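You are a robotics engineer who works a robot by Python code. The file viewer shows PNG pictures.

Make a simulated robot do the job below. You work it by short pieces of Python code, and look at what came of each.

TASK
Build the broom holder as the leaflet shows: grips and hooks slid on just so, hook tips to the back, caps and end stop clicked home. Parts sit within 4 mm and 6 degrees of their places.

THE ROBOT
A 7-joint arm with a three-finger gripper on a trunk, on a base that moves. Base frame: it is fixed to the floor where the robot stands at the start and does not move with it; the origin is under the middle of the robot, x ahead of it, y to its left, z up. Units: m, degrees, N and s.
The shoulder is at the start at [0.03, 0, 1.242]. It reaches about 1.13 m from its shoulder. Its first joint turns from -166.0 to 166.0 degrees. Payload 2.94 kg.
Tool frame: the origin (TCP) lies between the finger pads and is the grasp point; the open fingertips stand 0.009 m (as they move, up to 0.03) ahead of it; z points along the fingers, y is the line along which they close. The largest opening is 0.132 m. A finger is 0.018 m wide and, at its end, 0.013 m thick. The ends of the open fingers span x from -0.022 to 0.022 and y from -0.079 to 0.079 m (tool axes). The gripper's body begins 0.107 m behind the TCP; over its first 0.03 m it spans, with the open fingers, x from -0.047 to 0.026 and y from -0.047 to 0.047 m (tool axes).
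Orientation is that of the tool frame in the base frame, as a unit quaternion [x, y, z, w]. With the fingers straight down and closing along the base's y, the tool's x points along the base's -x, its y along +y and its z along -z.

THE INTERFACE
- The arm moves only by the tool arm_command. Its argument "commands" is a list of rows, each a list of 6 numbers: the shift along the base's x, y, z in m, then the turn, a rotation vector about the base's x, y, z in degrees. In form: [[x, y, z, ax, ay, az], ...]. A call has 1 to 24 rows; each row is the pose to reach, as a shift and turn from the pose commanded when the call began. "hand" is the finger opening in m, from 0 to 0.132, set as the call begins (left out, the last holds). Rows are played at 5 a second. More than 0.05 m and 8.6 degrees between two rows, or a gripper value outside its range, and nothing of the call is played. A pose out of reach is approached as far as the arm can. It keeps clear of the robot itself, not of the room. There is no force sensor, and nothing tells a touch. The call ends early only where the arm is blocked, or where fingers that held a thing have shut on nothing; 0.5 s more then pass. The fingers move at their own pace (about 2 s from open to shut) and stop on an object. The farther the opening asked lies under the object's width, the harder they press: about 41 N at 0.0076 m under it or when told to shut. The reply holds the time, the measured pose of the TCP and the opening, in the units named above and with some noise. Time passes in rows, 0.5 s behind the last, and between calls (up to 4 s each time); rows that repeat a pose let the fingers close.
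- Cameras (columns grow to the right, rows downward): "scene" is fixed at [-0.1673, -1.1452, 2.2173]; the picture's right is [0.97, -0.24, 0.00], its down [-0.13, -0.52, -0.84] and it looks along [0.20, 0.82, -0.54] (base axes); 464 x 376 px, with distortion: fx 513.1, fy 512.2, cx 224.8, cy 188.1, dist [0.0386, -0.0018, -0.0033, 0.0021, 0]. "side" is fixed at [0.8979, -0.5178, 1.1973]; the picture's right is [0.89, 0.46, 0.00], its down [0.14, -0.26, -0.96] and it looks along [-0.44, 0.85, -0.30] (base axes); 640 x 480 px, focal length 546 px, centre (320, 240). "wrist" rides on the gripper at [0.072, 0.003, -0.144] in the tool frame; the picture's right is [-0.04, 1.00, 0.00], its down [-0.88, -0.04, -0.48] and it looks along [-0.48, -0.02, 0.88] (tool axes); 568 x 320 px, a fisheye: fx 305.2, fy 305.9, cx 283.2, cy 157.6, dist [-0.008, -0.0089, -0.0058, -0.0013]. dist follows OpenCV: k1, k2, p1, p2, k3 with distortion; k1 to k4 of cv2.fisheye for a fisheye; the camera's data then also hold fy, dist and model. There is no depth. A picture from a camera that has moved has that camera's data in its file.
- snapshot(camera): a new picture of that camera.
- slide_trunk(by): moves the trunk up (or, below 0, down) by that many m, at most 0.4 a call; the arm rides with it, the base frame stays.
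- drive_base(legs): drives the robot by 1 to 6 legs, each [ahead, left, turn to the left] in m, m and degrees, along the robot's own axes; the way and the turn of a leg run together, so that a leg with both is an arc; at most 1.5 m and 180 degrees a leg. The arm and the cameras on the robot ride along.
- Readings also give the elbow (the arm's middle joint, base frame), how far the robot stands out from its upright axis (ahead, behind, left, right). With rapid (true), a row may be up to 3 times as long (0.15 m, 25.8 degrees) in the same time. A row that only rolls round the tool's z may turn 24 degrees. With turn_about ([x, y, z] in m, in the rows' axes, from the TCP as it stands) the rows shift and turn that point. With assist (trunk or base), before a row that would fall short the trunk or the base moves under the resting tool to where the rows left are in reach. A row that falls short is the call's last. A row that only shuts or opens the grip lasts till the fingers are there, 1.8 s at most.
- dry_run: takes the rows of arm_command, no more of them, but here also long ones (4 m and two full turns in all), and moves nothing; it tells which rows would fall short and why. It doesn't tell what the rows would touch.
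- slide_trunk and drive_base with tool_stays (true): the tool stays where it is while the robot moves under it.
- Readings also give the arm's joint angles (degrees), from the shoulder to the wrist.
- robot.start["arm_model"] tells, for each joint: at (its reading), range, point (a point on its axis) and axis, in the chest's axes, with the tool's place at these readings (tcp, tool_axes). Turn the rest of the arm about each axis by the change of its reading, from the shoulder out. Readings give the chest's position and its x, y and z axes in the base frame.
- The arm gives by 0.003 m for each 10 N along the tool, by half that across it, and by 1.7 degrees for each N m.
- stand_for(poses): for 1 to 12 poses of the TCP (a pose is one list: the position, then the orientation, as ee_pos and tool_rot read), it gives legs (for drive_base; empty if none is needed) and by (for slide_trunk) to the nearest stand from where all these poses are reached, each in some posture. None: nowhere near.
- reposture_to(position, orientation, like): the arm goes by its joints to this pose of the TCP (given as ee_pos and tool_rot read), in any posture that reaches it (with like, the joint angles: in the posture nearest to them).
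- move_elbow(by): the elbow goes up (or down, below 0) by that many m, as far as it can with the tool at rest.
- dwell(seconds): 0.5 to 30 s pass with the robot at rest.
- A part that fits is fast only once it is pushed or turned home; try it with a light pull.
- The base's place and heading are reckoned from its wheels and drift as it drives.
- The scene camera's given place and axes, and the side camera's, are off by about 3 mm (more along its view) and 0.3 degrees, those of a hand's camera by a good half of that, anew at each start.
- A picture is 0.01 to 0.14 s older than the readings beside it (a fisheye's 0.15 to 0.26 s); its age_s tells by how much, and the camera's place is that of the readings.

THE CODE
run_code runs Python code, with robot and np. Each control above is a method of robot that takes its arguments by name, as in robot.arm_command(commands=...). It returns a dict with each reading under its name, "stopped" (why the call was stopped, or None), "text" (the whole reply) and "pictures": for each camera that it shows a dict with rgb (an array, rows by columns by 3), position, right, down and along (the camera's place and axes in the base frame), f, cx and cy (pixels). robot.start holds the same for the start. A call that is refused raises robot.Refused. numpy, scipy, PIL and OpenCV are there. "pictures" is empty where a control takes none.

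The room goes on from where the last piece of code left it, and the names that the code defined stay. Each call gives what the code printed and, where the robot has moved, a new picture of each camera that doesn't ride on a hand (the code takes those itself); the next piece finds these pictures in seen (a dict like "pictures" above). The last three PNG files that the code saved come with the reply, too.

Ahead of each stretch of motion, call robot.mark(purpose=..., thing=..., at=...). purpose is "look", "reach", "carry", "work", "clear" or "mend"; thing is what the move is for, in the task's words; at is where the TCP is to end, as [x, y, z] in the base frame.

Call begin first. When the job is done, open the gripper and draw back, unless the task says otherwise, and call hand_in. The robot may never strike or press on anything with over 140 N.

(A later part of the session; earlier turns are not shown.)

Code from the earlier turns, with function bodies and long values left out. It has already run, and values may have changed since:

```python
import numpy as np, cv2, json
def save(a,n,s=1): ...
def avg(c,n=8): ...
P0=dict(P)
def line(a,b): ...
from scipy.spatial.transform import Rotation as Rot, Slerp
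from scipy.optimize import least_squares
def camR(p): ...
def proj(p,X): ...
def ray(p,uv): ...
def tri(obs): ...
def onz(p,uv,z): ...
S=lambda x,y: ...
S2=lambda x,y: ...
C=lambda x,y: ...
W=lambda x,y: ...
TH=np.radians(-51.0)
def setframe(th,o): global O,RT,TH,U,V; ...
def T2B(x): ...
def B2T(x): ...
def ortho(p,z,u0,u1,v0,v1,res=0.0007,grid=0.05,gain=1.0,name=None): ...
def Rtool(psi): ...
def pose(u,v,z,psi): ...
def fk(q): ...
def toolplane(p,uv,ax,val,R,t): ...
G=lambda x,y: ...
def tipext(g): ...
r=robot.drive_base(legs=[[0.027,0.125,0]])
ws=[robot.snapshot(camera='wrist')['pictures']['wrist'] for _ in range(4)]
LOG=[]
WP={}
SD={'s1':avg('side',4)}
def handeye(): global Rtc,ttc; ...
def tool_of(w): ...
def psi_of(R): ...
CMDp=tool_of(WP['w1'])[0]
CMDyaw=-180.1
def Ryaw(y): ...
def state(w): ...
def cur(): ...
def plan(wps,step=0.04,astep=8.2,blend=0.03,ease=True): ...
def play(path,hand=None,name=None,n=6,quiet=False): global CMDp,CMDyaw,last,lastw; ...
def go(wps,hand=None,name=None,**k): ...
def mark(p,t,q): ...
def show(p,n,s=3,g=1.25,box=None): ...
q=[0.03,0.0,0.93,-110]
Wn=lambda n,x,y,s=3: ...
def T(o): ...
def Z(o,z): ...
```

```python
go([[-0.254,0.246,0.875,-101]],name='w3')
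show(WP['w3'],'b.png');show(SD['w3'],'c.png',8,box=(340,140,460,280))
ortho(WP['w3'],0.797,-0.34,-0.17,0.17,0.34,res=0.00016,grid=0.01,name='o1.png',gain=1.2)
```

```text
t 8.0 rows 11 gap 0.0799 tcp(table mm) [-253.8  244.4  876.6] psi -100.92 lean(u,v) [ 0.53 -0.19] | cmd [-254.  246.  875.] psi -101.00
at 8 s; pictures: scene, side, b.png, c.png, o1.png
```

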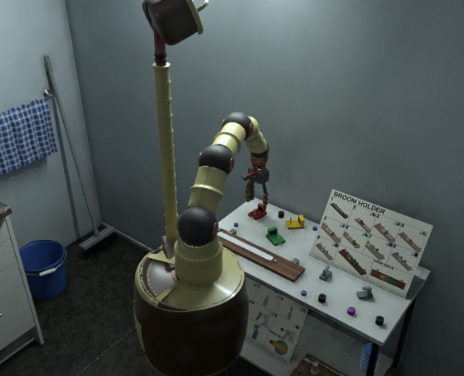

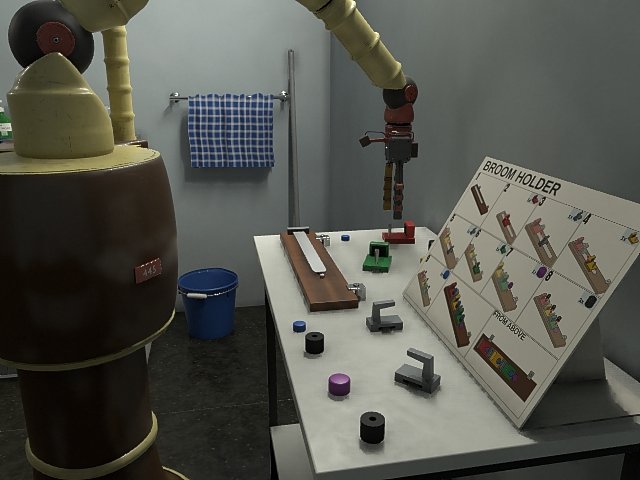

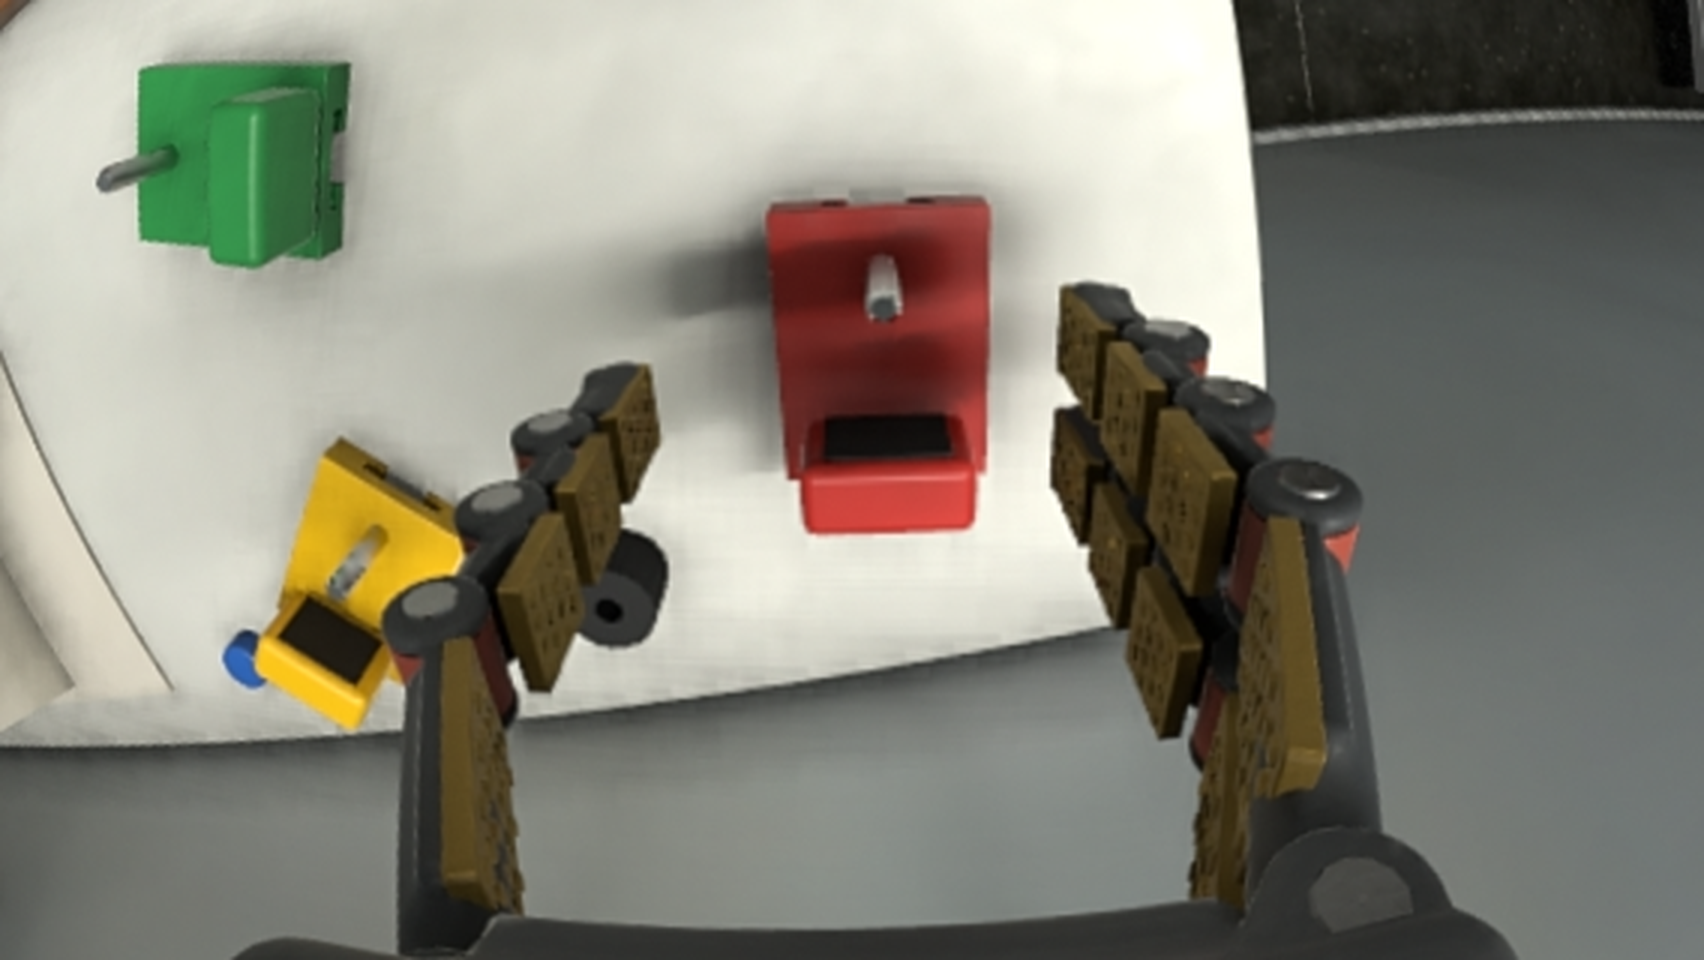

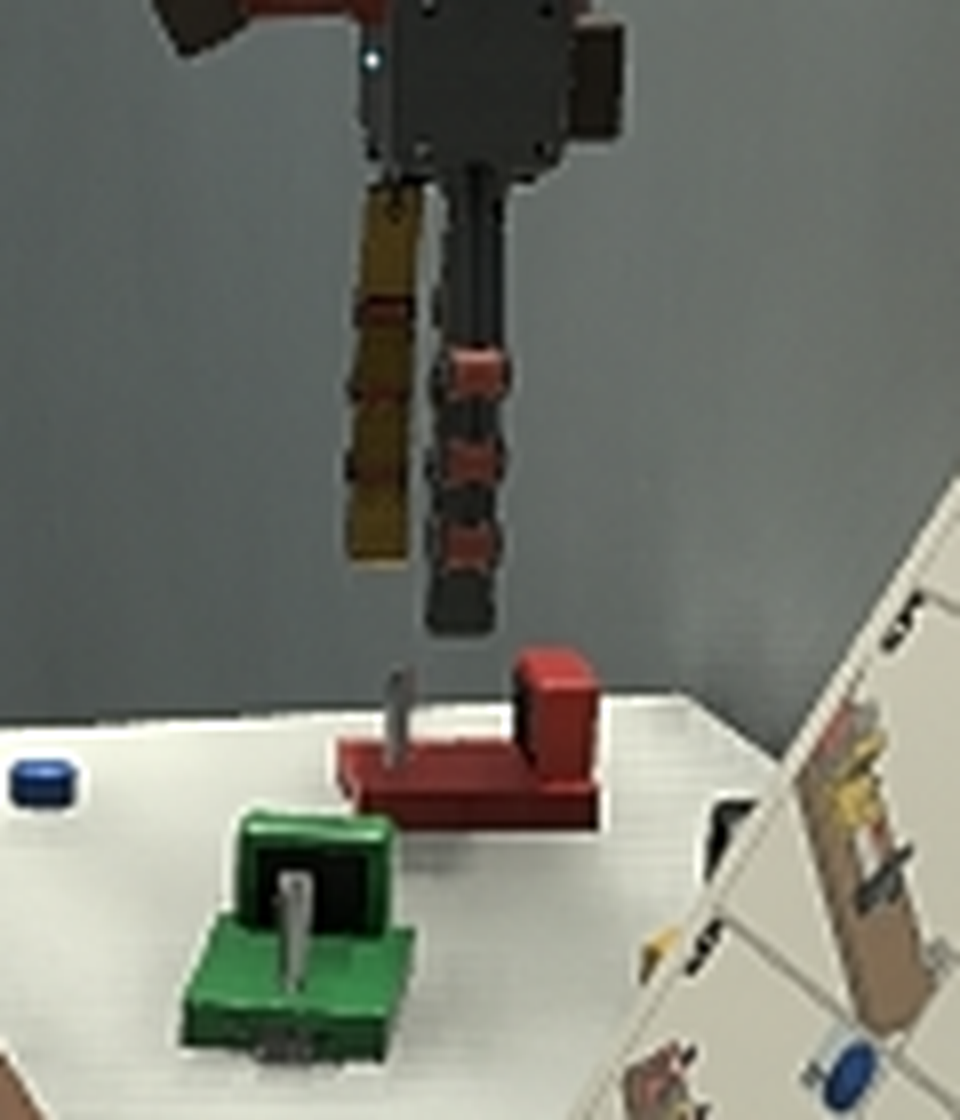

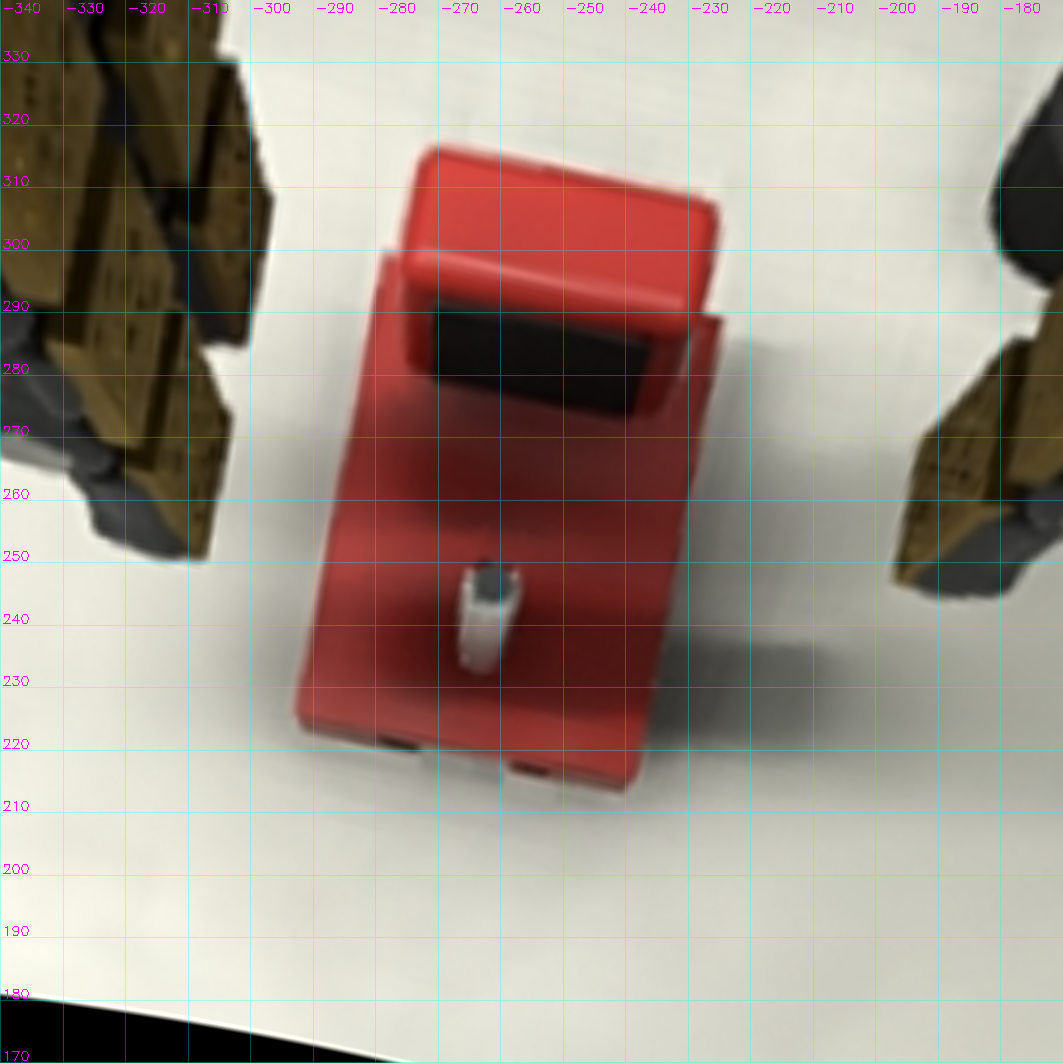

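```python
from scipy.ndimage import map_coordinates, gaussian_filter1d
# all in table frame, mm and degrees
PAR={};PRI={}
def par(n,v,s=None):
    PAR[n]=np.atleast_1d(np.array(v,float)).copy()
    if s is not None: PRI[n]=(PAR[n].copy(),np.broadcast_to(np.array(s,float),PAR[n].shape).copy())
def rv(v): return cv2.Rodrigues(np.radians(np.array(v,float)))[0]
def box(x0,x1,y0,y1,z0,z1,r=0.6,use=True): return dict(k='b',c=np.array([x0+x1,y0+y1,z0+z1])/2,h=np.array([x1-x0,y1-y0,z1-z0])/2,r=r,use=use)
def cyl(x,y,rad,z0,z1,r=0.6,use=True): return dict(k='c',c=np.array([x,y,(z0+z1)/2]),h=np.array([rad,rad,(z1-z0)/2]),r=r,use=use)
def ring(x,y,rad,z): return dict(k='r',c=np.array([x,y,z]),h=np.array([rad,rad,0]),r=0,use=True)
par('zt',784,5); par('board',[-335,120,45,15],5); par('rail',[-305,-16,14.5,9.5],4); par('stud',[4,9.5],2); par('stop',[10,27,22],5)
par('grip',[38,27.5,14],3); par('block',[-37,-20,20,48],4); par('pin',[21,3.5,49],3)
par('hook',[15,27.5],3); par('post',[5,-22,-11,13,41,50],4)
par('roll',[13,24,4],3); par('cap',[10,11],3); par('purp',[14,16],3)
par('he',np.zeros(6),[1.8]*3+[.2]*3); par('se',np.zeros(6),[5,5,7,.4,.4,.4]); par('wf',0,0.003); par('sf',0,0.003)
def prims(kind,p):
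    if kind=='board':
        b=p['board'];r=p['rail'];h=b[3];s=p['stop']
        return [box(b[0],b[1],-b[2],b[2],0,h),box(r[0],r[1]-14,-r[2],r[2],h+r[3]-3,h+r[3],0.3,'x'),box(r[1]-14,r[1],-9,9,h+r[3]-2.5,h+r[3]-0.5,0.3,'y+'),cyl(0,0,p['stud'][0],h,h+p['stud'][1]),box(r[0]-s[0],r[0],-s[1],s[1],h,h+s[2],1),
                box(52,80,38,73,0,h+7,0,False),box(-280,-250,38,73,0,h+7,0,False)]
    if kind=='grip':
        g=p['grip'];b=p['block'];n=p['pin']
        return [box(-g[0],g[0],-g[1],g[1],0,g[2]),box(b[0],b[1],-b[2],b[2],g[2]-3,b[3],2.5),cyl(n[0],0,n[1],g[2]-2,n[2],1.2)]
    if kind=='hook':
        g=p['hook'];h=p['grip'][2];s=p['post']
        return [box(-g[0],g[0],-g[1],g[1],0,h),box(-s[0],s[0],s[1],s[2],h-2,s[5],1),box(-s[0],s[0],s[1],s[3],s[4],s[5],1)]
    if kind=='roll': return [cyl(0,0,p['roll'][0],0,p['roll'][1],0.3),ring(0,0,p['roll'][2],p['roll'][1])]
    if kind=='cap': return [cyl(0,0,p['cap'][0],0,p['cap'][1],1.2)]
    if kind=='purp': return [cyl(0,0,p['purp'][0],0,p['purp'][1],1.2)]
def handprims(g):
    e=tipext(g)*1000;h=g*500
    return [box(-10,10,-h-15,-h+0.5,-60,e+.5,0,False),box(3,23,h-.5,h+15,-60,e+.5,0,False),box(-23,-3,h-.5,h+15,-60,e+.5,0,False),box(-14,14,-h-23,-h-3,-60,e-24,0,False),box(-27,27,h+3,h+23,-60,e-24,0,False),
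            box(-14,14,-max(h,22)-23,-min(h,20),-115,-58,0,False),box(-27,27,min(h,20),max(h,22)+23,-115,-58,0,False),box(-50,29,-50,50,-400,-106,0,False)]
def pose_of(v,p,vw):
    # v: [u,v,yaw] on the table, or [u,v,yaw,dz,rx,ry]; names that start with '@' are in the (upright) tool frame
    x=p[v]; R=rv([0,0,x[2]]); t=np.array([x[0],x[1],0.])
    if len(x)>3: t[2]=x[3]; R=R@rv([x[4],x[5],0])
    if v[0]=='@':
        Rt=vw['Rt']@np.diag([1,-1,-1.]); return Rt@R,vw['tt']+Rt@t
    t[2]+=p['zt'][0]; return R,t
def mkview(pic,objs,wpic=None,name=None):
    wr=pic.get('model')=='fisheye'; wp=pic if wr else wpic
    vw=dict(pic=pic,objs=objs,wr=wr,R0=camR(pic)@RT,o0=B2T(pic['position'])*1000,name=name,gap=None)
    if wp is not None:
        t,R=tool_of(wp); vw.update(tt=B2T(t)*1000,Rt=RT.T@R.as_matrix(),gap=wp.get('gap',0.132))
    if name and wr and 'e_'+name not in PAR: par('e_'+name,np.zeros(6),[.25]*3+[.05]*3)
    return vw
def vcam(vw,p):
    e=p['he' if vw['wr'] else 'se']
    if vw['wr'] and vw['name']: e=e+p['e_'+vw['name']]
    R=rv(e[3:]).T@vw['R0']; c=dict(vw['pic']); k=1+p['wf' if vw['wr'] else 'sf'][0]
    c.update(position=vw['o0']+vw['R0'].T@e[:3],right=R[0],down=R[1],along=R[2],f=c['f']*k,fy=c.get('fy',c['f'])*k); return c
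def edgespec(pr,o,ds):
    # rows: unit coords(3), tangent(3), mean normal(3); o camera in the prim's frame
    out=[];h=pr['h'];I=np.eye(3)
    if pr['k']=='b':
        for a in range(3):
            if isinstance(pr['use'],str) and 'xyz'[a]!=pr['use'][0]: continue
            b,c=(a+1)%3,(a+2)%3
            for sb in(-1,1):
                for sc in(-1,1):
                    e=sb*I[b]+sc*I[c]
                    if pr['use']=='y+' and e[0]<0: continue
                    if (sb*o[b]>h[b])==(sc*o[c]>h[c]): continue
                    n=int(min(40,max(1,2*h[a]/ds)))
                    for s in (np.arange(n)+.5)/n*2-1: out.append([*(e+I[a]*s*0.92),*I[a],*e])
    else:
        n=int(max(10,2*np.pi*h[0]/ds))
        for a in np.arange(n)/n*2*np.pi:
            d=np.array([np.cos(a),np.sin(a),0]);t=[-d[1],d[0],0]
            if pr['k']=='r': out.append([*d,*t,*d]); continue
            for s in(-1,1):
                if (o@d>h[0])!=(s*o[2]>h[2]): out.append([*(d+s*I[2]),*t,*(d+s*I[2])])
        D=np.hypot(*o[:2])
        if pr['k']=='c' and D>h[0]*1.2:
            n=int(max(1,2*h[2]*D/np.linalg.norm(o)/ds))
            for sg in(-1,1):
                a=np.arctan2(o[1],o[0])+sg*np.arccos(h[0]/D); d=np.array([np.cos(a),np.sin(a),0])
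                for s in (np.arange(n)+.5)/n*2-1: out.append([*(d+s*.9*I[2]),0,0,1,*d])
    return np.array(out).reshape(-1,9)
def edgepts(pr,sp,R,t,o):
    X=(pr['c']+sp[:,:3]*(pr['h']-pr['r']))@R.T+t; n=np.cross(sp[:,3:6]@R.T,X-o); n/=np.linalg.norm(n,axis=1)[:,None]+1e-12
    n*=np.sign(np.sum(n*(sp[:,6:]@R.T),1)+1e-9)[:,None]; return X+pr['r']*n,n
def hits(pr,R,t,o,X,m=0.3):
    if pr['k']=='r': return np.zeros(len(X),bool)
    a=(o-t)@R-pr['c']; d=(X-o)@R+1e-12; h=pr['h']+m
    t1=(-h-a)/d;t2=(h-a)/d; lo=np.minimum(t1,t2).max(1);hi=np.maximum(t1,t2).min(1)
    if pr['k']=='c':
        A=(d[:,:2]**2).sum(1);B=d[:,:2]@a[:2];Cc=a[:2]@a[:2]-h[0]**2;D=B*B-A*Cc;s=np.sqrt(np.maximum(D,0))
        lo=np.maximum(lo,(-B-s)/A);hi=np.where(D>0,np.minimum(hi,(-B+s)/A),-9)
    return (lo<hi)&(lo<1)&(hi>0)
def measure(vw,p,rad,thr=7):
    c=vcam(vw,p);o=c['position'];im=vw['pic']['rgb'];H,W_=im.shape[:2];al=[]
    for i,ob in enumerate(vw['objs']):
        R,t=pose_of(ob[1],p,vw); al+=[(i,j,pr,R,t) for j,pr in enumerate(prims(ob[0],p))]
    if vw['gap'] is not None: al+=[(-1,j,pr,vw['Rt'],vw['tt']) for j,pr in enumerate(handprims(vw['gap']))]
    M=[];vw['all']=[]
    for i,j,pr,R,t in al:
        if not pr['use'] or (len(vw['objs'][i])>2 and j not in vw['objs'][i][2]): continue
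        ol=(o-t)@R-pr['c']; sp=edgespec(pr,ol,np.linalg.norm(ol)/c['f']*2.2)
        if not len(sp): continue
        X,n=edgepts(pr,sp,R,t,o); ok=(X-o)@c['along']>10
        for i2,j2,p2,R2,t2 in al:
            if (i2,j2)!=(i,j): ok&=~hits(p2,R2,t2,o,X,1.2 if i2<0 else 0.3)
        uv=proj(c,X);nn=proj(c,X+n*.3)-uv;tt=proj(c,X+sp[:,3:6]@R.T*.3)-uv; n2=np.c_[-tt[:,1],tt[:,0]]; n2/=np.linalg.norm(n2,axis=1)[:,None]+1e-12; n2*=np.sign((n2*nn).sum(1))[:,None]
        ok&=(uv[:,0]>4)&(uv[:,0]<W_-5)&(uv[:,1]>4)&(uv[:,1]<H-5)
        if not ok.any(): continue
        sp,uv,n2=sp[ok],uv[ok],n2[ok]; vw['all'].append(uv)
        s=np.arange(-rad-2,rad+2.01,.125); q=uv[:,None]+s[None,:,None]*n2[:,None]; t2=np.c_[n2[:,1],-n2[:,0]]
        pf=np.stack([sum(map_coordinates(im[...,k],[q[...,1]+a*t2[:,None,1],q[...,0]+a*t2[:,None,0]],order=1,mode='nearest') for a in(-.7,0,.7))/3 for k in range(3)],-1)
        g=np.linalg.norm(gaussian_filter1d(pf,4.5,axis=1,order=1),axis=-1)*8
        pk=(g>=np.roll(g,1,1))&(g>=np.roll(g,-1,1))&(abs(s)<=rad); sc=g*pk*np.exp(-.5*(s/rad)**2*1.5); k=sc.argmax(1); ar=np.arange(len(k)); ok=sc[ar,k]>thr
        k=np.clip(k,1,len(s)-2); ds=s[k]+.125*.5*(g[ar,k-1]-g[ar,k+1])/(g[ar,k-1]-2*g[ar,k]+g[ar,k+1]-1e-9)
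        if ok.any(): M.append((i,j,sp[ok],(uv+ds[:,None]*n2)[ok],n2[ok],np.clip(g[ar,k]/30,.3,1)[ok]))
    vw['M']=M
def vres(vw,p):
    c=vcam(vw,p);ca={};Xs=[]
    if not vw['M']: return np.zeros(0)
    for i,j,sp,uv,n,w in vw['M']:
        if i not in ca: ca[i]=(prims(vw['objs'][i][0],p),*pose_of(vw['objs'][i][1],p,vw))
        Xs.append(edgepts(ca[i][0][j],sp,ca[i][1],ca[i][2],c['position'])[0])
    cat=lambda k:np.concatenate([m[k] for m in vw['M']])
    return ((proj(c,np.concatenate(Xs))-cat(3))*cat(4)).sum(1)*cat(5)
SIG={}
def fit(views,free,rads=(4,3,2,1.5),extra=None,verbose=True):
    ix=np.cumsum([0]+[len(PAR[f]) for f in free])
    def un(x):
        p=dict(PAR); p.update({f:x[ix[k]:ix[k+1]] for k,f in enumerate(free)}); return p
    def res(x):
        p=un(x); a=np.concatenate([vres(v,p) for v in views])/0.5
        b=[(p[f]-PRI[f][0])/PRI[f][1] for f in free if f in PRI]+([extra(p)] if extra else [])
        return a,np.concatenate(b+[np.zeros(0)])
    for rad in rads:
        for v in views: measure(v,PAR,rad)
        x=np.concatenate([PAR[f] for f in free]); a,b=res(x); r0=np.r_[a,b]
        J=np.array([(np.concatenate(res(x+1e-4*e))-r0)/1e-4 for e in np.eye(len(x))]).T; d=np.zeros(len(x))
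        for it in range(12):
            rr=r0+J@d; w=np.ones(len(rr)); w[:len(a)]=1/(1+(rr[:len(a)]/(0.5*rad if it else 9))**2)
            A=J.T@(J*w[:,None])+1e-6*np.eye(len(x)); d=-np.linalg.solve(A,J.T@(w*r0))
        PAR.update(un(x+d))
    sg=np.sqrt(np.diag(np.linalg.inv(A)))
    for v in views: measure(v,PAR,rads[-1])
    if verbose:
        for k,f in enumerate(free): print(f,np.round(PAR[f],2 if f not in('wf','sf') else 4),'+-',np.round(sg[ix[k]:ix[k+1]],2))
        print('res',[(len(vres(v,PAR)),round(float(np.median(abs(vres(v,PAR))))*1.48,2)) for v in views if v['M']])
def overlay(vw,n,s=3,bx=None,g=1.2):
    im=vw['pic']['rgb']; bx=bx or (0,0,im.shape[1],im.shape[0])
    a=np.ascontiguousarray(np.clip(cv2.resize(im[bx[1]:bx[3],bx[0]:bx[2]].astype(np.float32),None,fx=s,fy=s,interpolation=cv2.INTER_CUBIC)*g,0,255).astype(np.uint8))
    measure(vw,PAR,1.5)
    for uv in vw['all']:
        for q in uv: cv2.circle(a,tuple(np.round(((q-bx[:2]+.5)*s-.5)*8).astype(int).tolist()),10,(0,255,255),-1,cv2.LINE_AA,3)
    if n: save(a,n)
    return a
par('B',[1.5,2.7,-0.6],20); par('red',[-260,256,-100.5],20)
print('green',Z(Wn('w3',170,157),.798),Z(Wn('w3',139,70),.798),Z(Wn('w3',139,239),.798),'yel',Z(Wn('w3',378,535),.798),Z(Wn('w3',325,455),.798),Z(Wn('w3',278,603),.798))
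print('roll3',T([Wn('w3',608,609),Wn('w2',1447,729)]),'caps',Z(Wn('w2',1641,300),.795),Z(Wn('w2',1125,843),.795),Z(Wn('w2',370,249),.795),Z(Wn('w1',1045,352),.8))
print('hookA',[Z(S(*a),.798) for a in[(632,590),(652,627),(815,615),(790,576)]],'hookB',[Z(S(*a),.798) for a in[(776,864),(955,925),(1002,880),(826,821)]])
```

```text
green [-69.7 140.6 798. ] [-67.  109.5 798. ] [-44.2 158.7 798. ] yel [-89.6 277.8 798. ] [-84.4 246.9 798. ] [-30.1 294.9 798. ]
roll3 (array([-161.7,  314.2,  806.1]), [array([ 0.2, -0.5]), array([-0. ,  0.8])]) caps [-286.7  122.9  795. ] [ 13.4 316.8 795. ] [179.3 -72.9 795. ] [369.9 -49.1 800. ]
hookA [array([191.1,  36.8, 798. ]), array([219.6,  35.4, 798. ]), array([221.7,  91. , 798. ]), array([191.1,  92.9, 798. ])] hookB [array([368.5,  27.1, 798. ]), array([407.3,  63.8, 798. ]), array([388.7,  85.2, 798. ]), array([349.2,  48.7, 798. ])]
at 8 s; pictures: none, as the robot has not moved
```

```python
par('green',[-89,149,-24],20);par('yel',[-74,292,-138.5],20);par('hA',[206,64,-1],20);par('hB',[378,57,132],20)
par('r1',[254.7,-61.6,0],[9,9,.01]);par('r2',[473,-36,0],[9,9,.01]);par('r3',[-161,313,0],[9,9,.01])
par('c1',[180,-73,0],[9,9,.01]);par('c2',[-286,122,0],[9,9,.01]);par('c3',[13.4,316,0],[9,9,.01]);par('pu',[369.5,-49.5,0],[9,9,.01])
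OBJ0=[('board','B'),('grip','red'),('grip','green'),('grip','yel'),('hook','hA'),('hook','hB'),('roll','r1'),('roll','r2'),('roll','r3'),('cap','c1'),('cap','c2'),('cap','c3'),('purp','pu')]
handeye()
VW={n:mkview(WP[n],[o for o in OBJ0 if not(n=='w1' and o[1] in('c3','yel','r3','red','green'))],name=n) for n in('w1','w2','w3')}
VW['s0']=mkview(P0['side'],[o for o in OBJ0 if o[1] not in('yel','r3','c3')])
# first align the side camera by clicked points
cl=[([Wn('w2',944,242),Wn('w1',1622,28)],S(410,372)),([Wn('w2',667,478),Wn('w1',1521,202)],S(592,500)),([Wn('w2',236,374),Wn('w1',1238,183)],S(373,680)),([Wn('w2',44,580),Wn('w1',893,515)],S(662,1094)),([Wn('w2',1637,559),Wn('w3',884,307)],S(750,116))]
Xs=np.array([T(a)[0] for a,b in cl]);print(Xs)
PAR['se']=least_squares(lambda e:np.r_[(proj(vcam(VW['s0'],{**PAR,'se':e}),Xs)-np.array([b[1] for a,b in cl])).ravel()/.7,e/PRI['se'][1]],np.zeros(6)).x;print(PAR['se'])
import time;t0=time.time()
poses=[o[1] for o in OBJ0];shape=['zt','board','rail','stud','stop','grip','block','pin','hook','post','roll','cap','purp']
fit(list(VW.values()),poses+['zt','he','se'],rads=(5,4),verbose=False)
fit(list(VW.values()),poses+shape+['he','se','wf','sf','e_w1','e_w2','e_w3'],rads=(4,3,2,1.5,1.5));print(time.time()-t0)
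overlay(VW['w2'],'a.png');overlay(VW['w3'],'b.png');overlay(VW['s0'],'c.png',6,(260,210,460,450));
```

```text
[[   1.5    4.1  806. ]
 [ 119.2   46.9  798.8]
 [ 254.7  -60.6  807. ]
 [ 471.4  -36.4  809.3]
 [-262.9  236.4  826.4]]
[-2.9373 -3.8087 12.4081 -0.3192  0.4623  0.0883]
B [ 3.71  4.4  -0.84] +- [1.4  1.37 0.07]
red [-256.66  257.21 -101.11] +- [1.46 1.51 0.12]
green [-87.08 149.08 -24.46] +- [1.48 1.43 0.15]
yel [ -71.41  292.16 -137.82] +- [1.62 1.59 0.21]
hA [203.87  69.14  -1.55] +- [1.51 1.5  0.71]
hB [376.52  60.2  131.67] +- [1.61 1.59 0.57]
r1 [256.4  -60.83   0.  ] +- [1.45 1.43 0.01]
r2 [474.9  -34.99   0.  ] +- [1.61 1.59 0.01]
r3 [-160.1   313.28    0.  ] +- [1.63 2.21 0.01]
c1 [183.12 -72.39   0.  ] +- [1.41 1.38 0.01]
c2 [-288.17  126.77   -0.  ] +- [1.44 1.43 0.01]
c3 [ 15.1 321.4   0. ] +- [1.82 1.7  0.01]
pu [372.05 -49.95   0.  ] +- [1.53 1.51 0.01]
zt [783.41] +- [1.69]
board [-334.5   117.62   44.27   17.78] +- [3.14 0.36 0.15 0.49]
rail [-304.23  -16.1    13.89    9.04] +- [2.02 0.26 0.06 0.36]
stud [3.74 8.21] +- [0.18 0.6 ]
stop [12.12 26.71 12.19] +- [3.26 0.52 1.2 ]
grip [37.67 27.69 13.92] +- [0.15 0.07 0.2 ]
block [-37.12 -18.99  21.33  45.54] +- [0.19 0.28 0.08 0.25]
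pin [22.09  3.78 45.81] +- [0.21 0.08 0.31]
hook [14.78 27.83] +- [0.16 0.14]
post [  5.68 -21.03  -9.54  15.63  37.95  47.09] +- [0.23 0.29 0.31 0.32 0.38 0.31]
roll [14.25 24.03  4.  ] +- [0.07 0.2  3.  ]
cap [10.85 11.6 ] +- [0.1  0.29]
purp [14.74 16.99] +- [0.11 0.26]
he [-1.76  1.28  0.75  0.18 -0.06  0.05] +- [1.35 1.45 1.55 0.08 0.05 0.06]
se [-0.92 -1.94  4.03 -0.13  0.35  0.13] +- [2.04 1.76 2.64 0.04 0.07 0.08]
wf [-0.0008] +- [0.]
sf [-0.0018] +- [0.]
e_w1 [-0.12 -0.17 -0.17  0.05  0.   -0.04] +- [0.24 0.24 0.24 0.05 0.04 0.04]
e_w2 [-0.    0.48  0.3  -0.1   0.01  0.03] +- [0.23 0.22 0.22 0.04 0.04 0.04]
e_w3 [ 0.09 -0.29 -0.11  0.06 -0.01  0.01] +- [0.24 0.24 0.24 0.05 0.05 0.04]
res [(218, 0.13), (458, 0.13), (513, 0.22), (677, 0.18)]
4.0132129192352295
at 8 s; pictures: a.png, b.png, c.png
```

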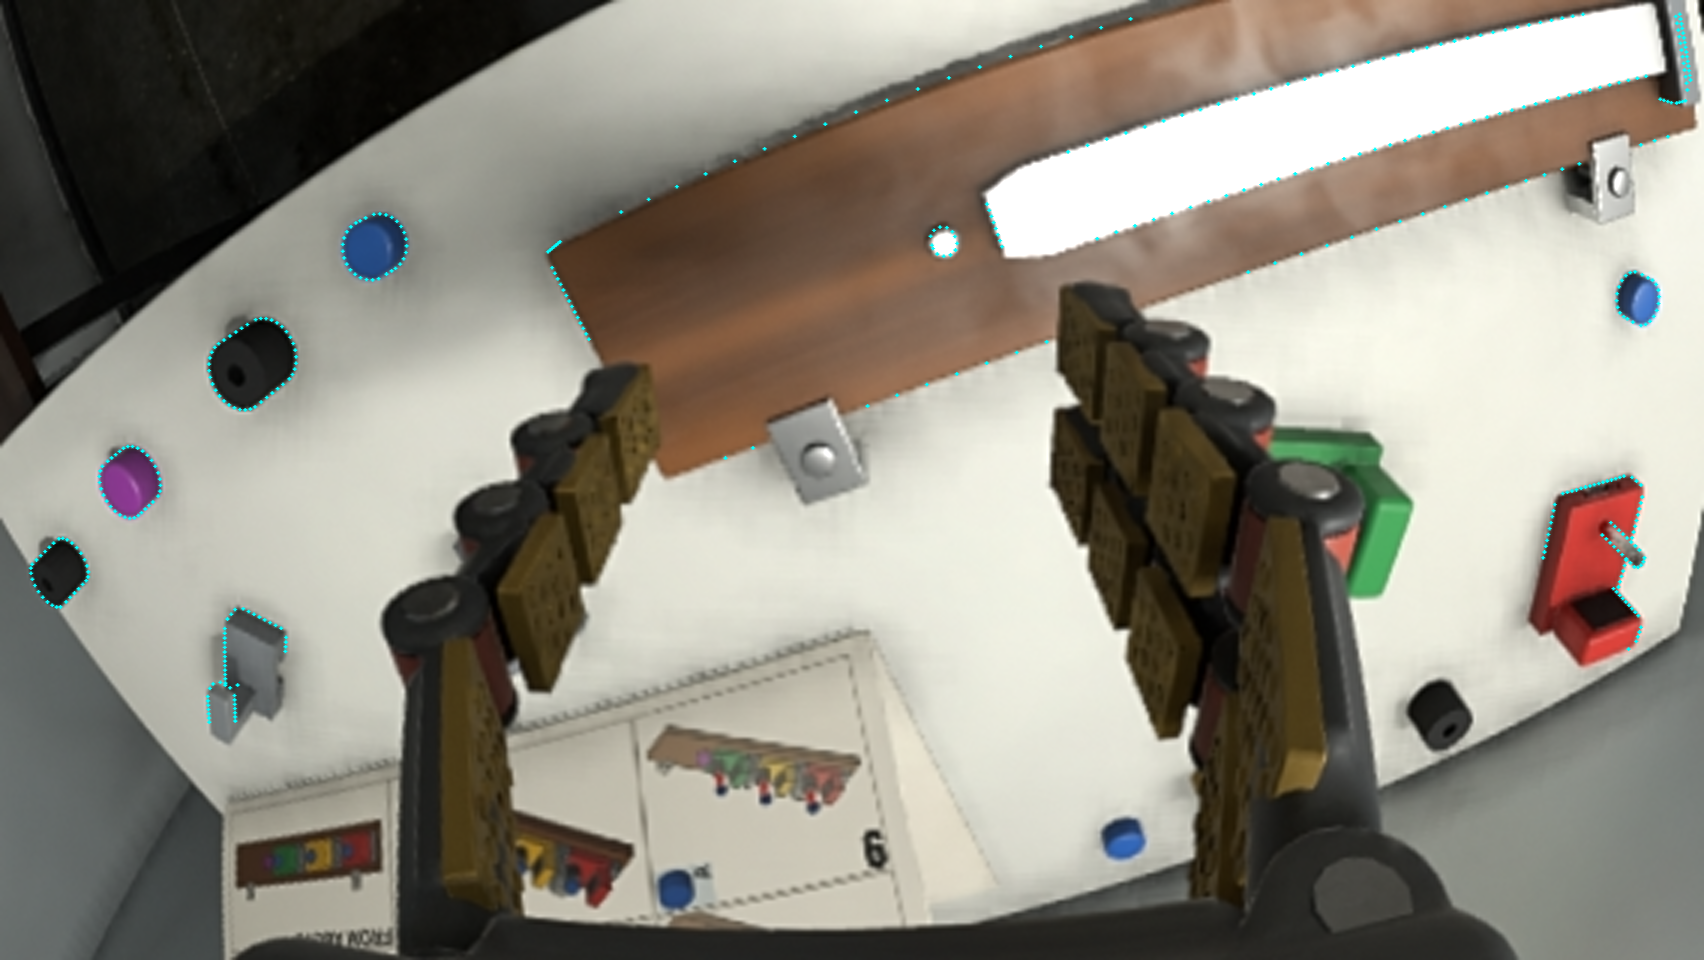

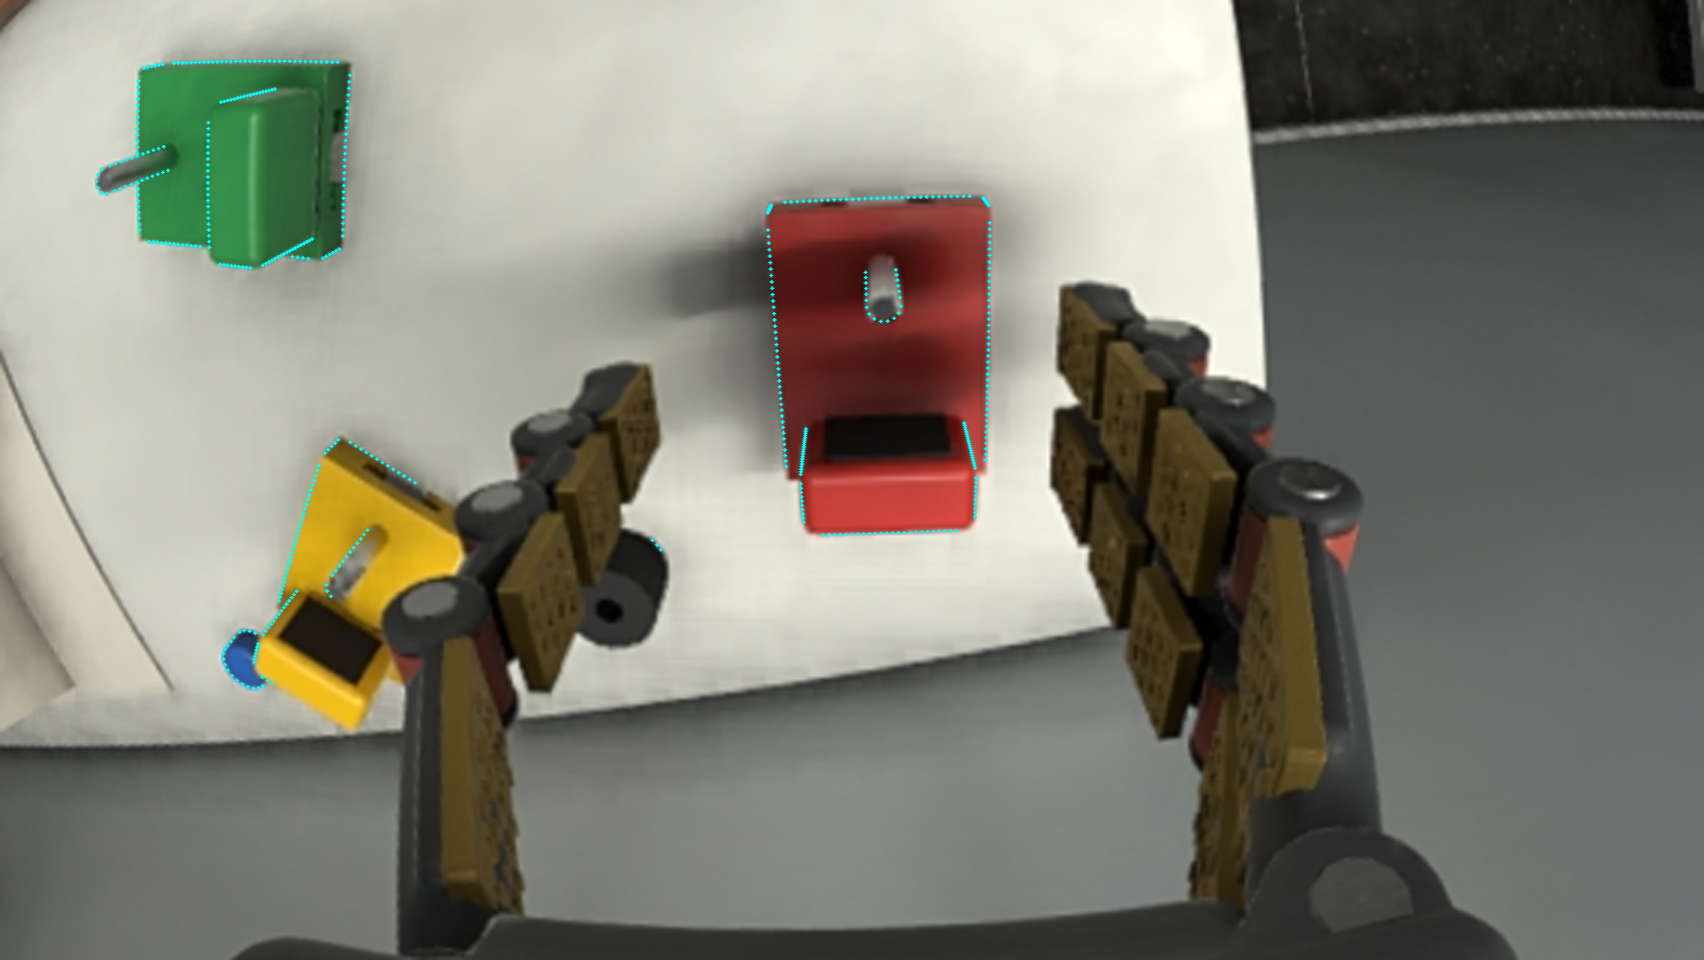

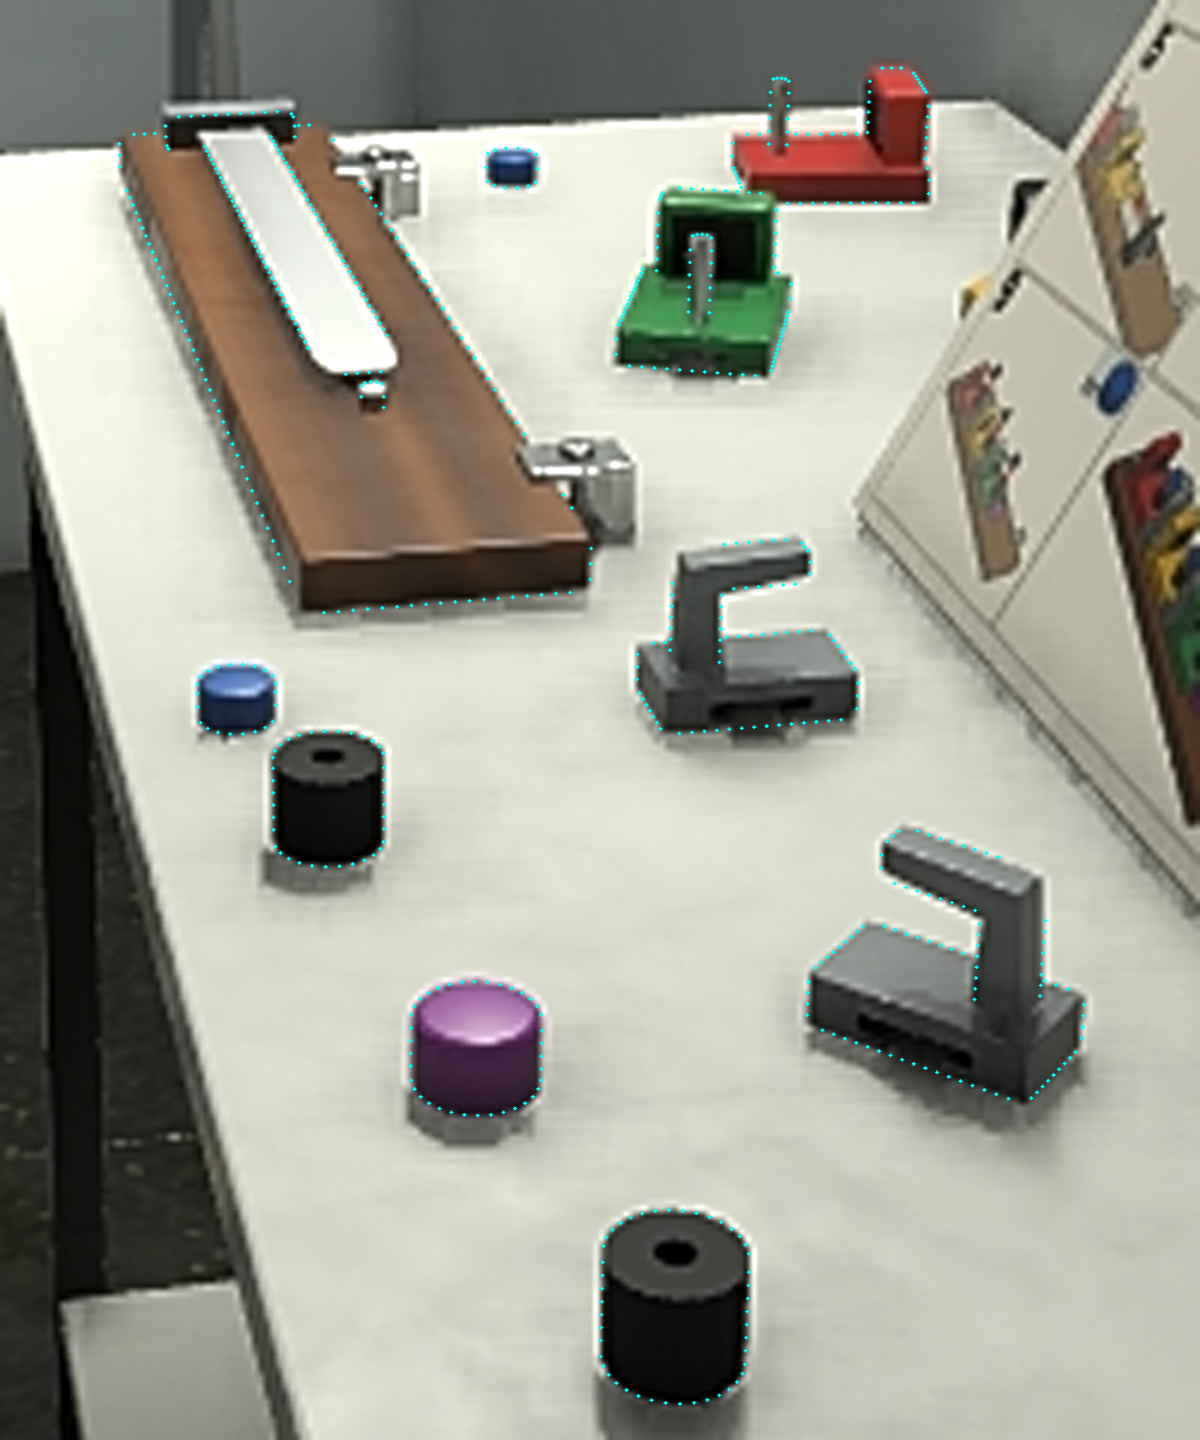

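```python
par('fg',[0,8.5,-1.5,12.5,11,-85,-60,-35],[.7,.5,1.5,1.5,1.5,3,3,3])
FP={0.132:[(1219,316),(1210,399),(1204,445),(1192,518),(501,408),(521,490),(1548,548),(212,690),(1440,445),(305,574),(1358,376),(380,480)],
    0.0799:[(1061,288),(1058,366),(1055,410),(1050,477),(651,366),(661,439),(1308,481),(430,600),(1230,391),(496,497),(1170,329),(548,423)]}
def fingres(p):
    vw=dict(VW['w1']);vw['name']=None;c=vcam(vw,p);f=p['fg'];out=[]
    for g,uv in FP.items():
        h=g*500;e=tipext(g)*1000;y=h+f[0];z=e+f[2]
        X=[[13+f[1],y,z],[13-f[1],y,z],[-13+f[1],y,z],[-13-f[1],y,z],[f[1],-y,z],[-f[1],-y,z]]
        for k in(5,6,7): X+=[[13+f[4],h+f[3],e+f[k]],[f[4],-h-f[3],e+f[k]]]
        out.append((proj(c,np.array(X)@vw['Rt'].T+vw['tt'])-(np.array(uv)/3-.5)).ravel())
    return np.concatenate(out)/0.7
PAR['stop']=np.array([10,27.,20])
def handprims(g):
    e=tipext(g)*1000;h=g*500
    L=[box(-9.5,9.5,-h-14,-h,-58,e-1,0,False),box(3.5,22.5,h,h+14,-58,e-1,0,False),box(-22.5,-3.5,h,h+14,-58,e-1,0,False),box(-11,11,-h-21,-h-4,e-93,e-27,0,False),box(-24,24,h+4,h+21,e-93,e-27,0,False),box(-50,27,-48,48,-400,-108,0,False)]
    for s in np.linspace(0,1,5):
        y=21+(h-21)*s;z=-112+(e-85+112)*s; L+=[box(-10,10,-y-19,-y-1,z-8,z+8,0,False),box(-23,23,y+1,y+19,z-8,z+8,0,False)]
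    return L
fit(list(VW.values()),poses+shape+['he','se','wf','sf','e_w1','e_w2','e_w3','fg'],rads=(3,2,1.5,1.5),extra=fingres)
print(np.round(fingres(PAR)*.7,1))
def tri2(obs):
    X,e=tri([(vcam(VW[n],PAR),np.array(uv)) for n,uv in obs]); return np.round(X,1),e
print('clamp corners',tri2([('w2',Wn('w2',768,426)[1]),('s0',S(545,440)[1])]),tri2([('w2',Wn('w2',828,400)[1]),('s0',S(533,422)[1])]))
print(ttc,[np.round((tool_of(w)[0]-r['ee_pos'])*1000,1) for r,w,_ in LOG])
show(P0['side'],'a.png',16,1.6,box=(360,295,410,340));show(P0['side'],'b.png',16,1.6,box=(390,345,445,395));show(P0['side'],'c.png',16,1.3,box=(300,255,370,305))
```

```text
B [ 2.11  4.1  -0.78] +- [0.33 0.43 0.05]
red [-258.2   256.33 -101.02] +- [0.31 0.52 0.11]
green [-88.46 148.42 -24.39] +- [0.32 0.47 0.13]
yel [ -72.98  291.45 -137.72] +- [0.42 0.57 0.19]
hA [202.14  68.92  -1.38] +- [0.4  0.53 0.58]
hB [374.61  60.2  131.92] +- [0.46 0.58 0.39]
r1 [254.79 -60.83   0.  ] +- [0.39 0.48 0.01]
r2 [473.18 -34.73   0.  ] +- [0.53 0.6  0.01]
r3 [-161.81  313.3    -0.  ] +- [0.35 0.6  0.01]
c1 [181.56 -72.48   0.  ] +- [0.37 0.46 0.01]
c2 [-289.52  126.      0.  ] +- [0.51 0.54 0.01]
c3 [ 13.8  321.03   0.  ] +- [0.74 0.69 0.01]
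pu [370.39 -49.81   0.  ] +- [0.46 0.54 0.01]
zt [783.33] +- [1.07]
board [-334.61  117.69   44.29   17.5 ] +- [3.11 0.33 0.14 0.47]
rail [-304.99  -16.12   13.9     9.02] +- [1.63 0.26 0.06 0.35]
stud [3.72 8.3 ] +- [0.18 0.6 ]
stop [15.14 27.04 16.67] +- [1.66 0.42 0.89]
grip [37.66 27.69 13.87] +- [0.11 0.06 0.17]
block [-37.03 -18.98  21.33  45.44] +- [0.17 0.28 0.07 0.2 ]
pin [22.13  3.73 45.84] +- [0.19 0.07 0.29]
hook [14.78 27.7 ] +- [0.12 0.12]
post [  5.59 -21.01  -9.49  15.65  38.    47.07] +- [0.18 0.27 0.3  0.3  0.34 0.28]
roll [14.24 23.95  4.  ] +- [0.07 0.19 3.  ]
cap [10.86 11.51] +- [0.1  0.29]
purp [14.74 16.96] +- [0.11 0.26]
he [-0.44 -0.01  0.11  0.12 -0.04 -0.02] +- [0.15 0.52 0.95 0.06 0.04 0.04]
se [-0.3  -2.04  6.25 -0.13  0.28  0.11] +- [1.13 1.19 1.99 0.03 0.05 0.07]
wf [-0.0001] +- [0.]
sf [-0.0016] +- [0.]
e_w1 [-0.16 -0.15 -0.24  0.05  0.01 -0.02] +- [0.24 0.24 0.24 0.04 0.04 0.03]
e_w2 [ 0.01  0.56  0.42 -0.1   0.01  0.04] +- [0.22 0.21 0.21 0.04 0.04 0.03]
e_w3 [ 0.11 -0.36 -0.16  0.06 -0.03 -0.  ] +- [0.24 0.23 0.23 0.04 0.04 0.04]
fg [  0.64   8.26  -2.62  13.33   9.87 -84.9  -58.57 -32.32] +- [0.29 0.13 1.06 0.34 0.45 1.01 1.05 1.11]
res [(281, 0.15), (545, 0.13), (565, 0.21), (676, 0.19)]
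[-0.1 -0.1 -0.3  0.  -0.3 -0.3 -0.  -0.   0.3  0.7 -0.6 -1.1  0.6  0.3  0.6 -1.5  0.5 -0.3 -0.8 -1.7 -0.8 -2.3 -1.4  0.3  0.1 -0.4 -0.1 -0.   0.1
 -0.3  0.3  1.   0.1 -0.   0.4  0.4 -0.5  0.4  1.2  1.8 -0.3  0.4  0.6  1.4  0.7  0.1 -0.2  0.8]
clamp corners (array([ 76.4,  39.6, 806.3]), [array([0. , 0.1]), array([-0.2,  0.1])]) (array([ 55.1,  39.5, 804.8]), [array([0.1, 0.4]), array([-0.7,  0.3])])
[ 0.0724  0.0025 -0.144 ] [array([-0.9,  1.1, -0.4]), array([ 0.3, -0.7,  1.2]), array([ 0.4, -0.8, -1.1]), array([ 0.6, -0.2,  0.2])]
at 8 s; pictures: a.png, b.png, c.png
```

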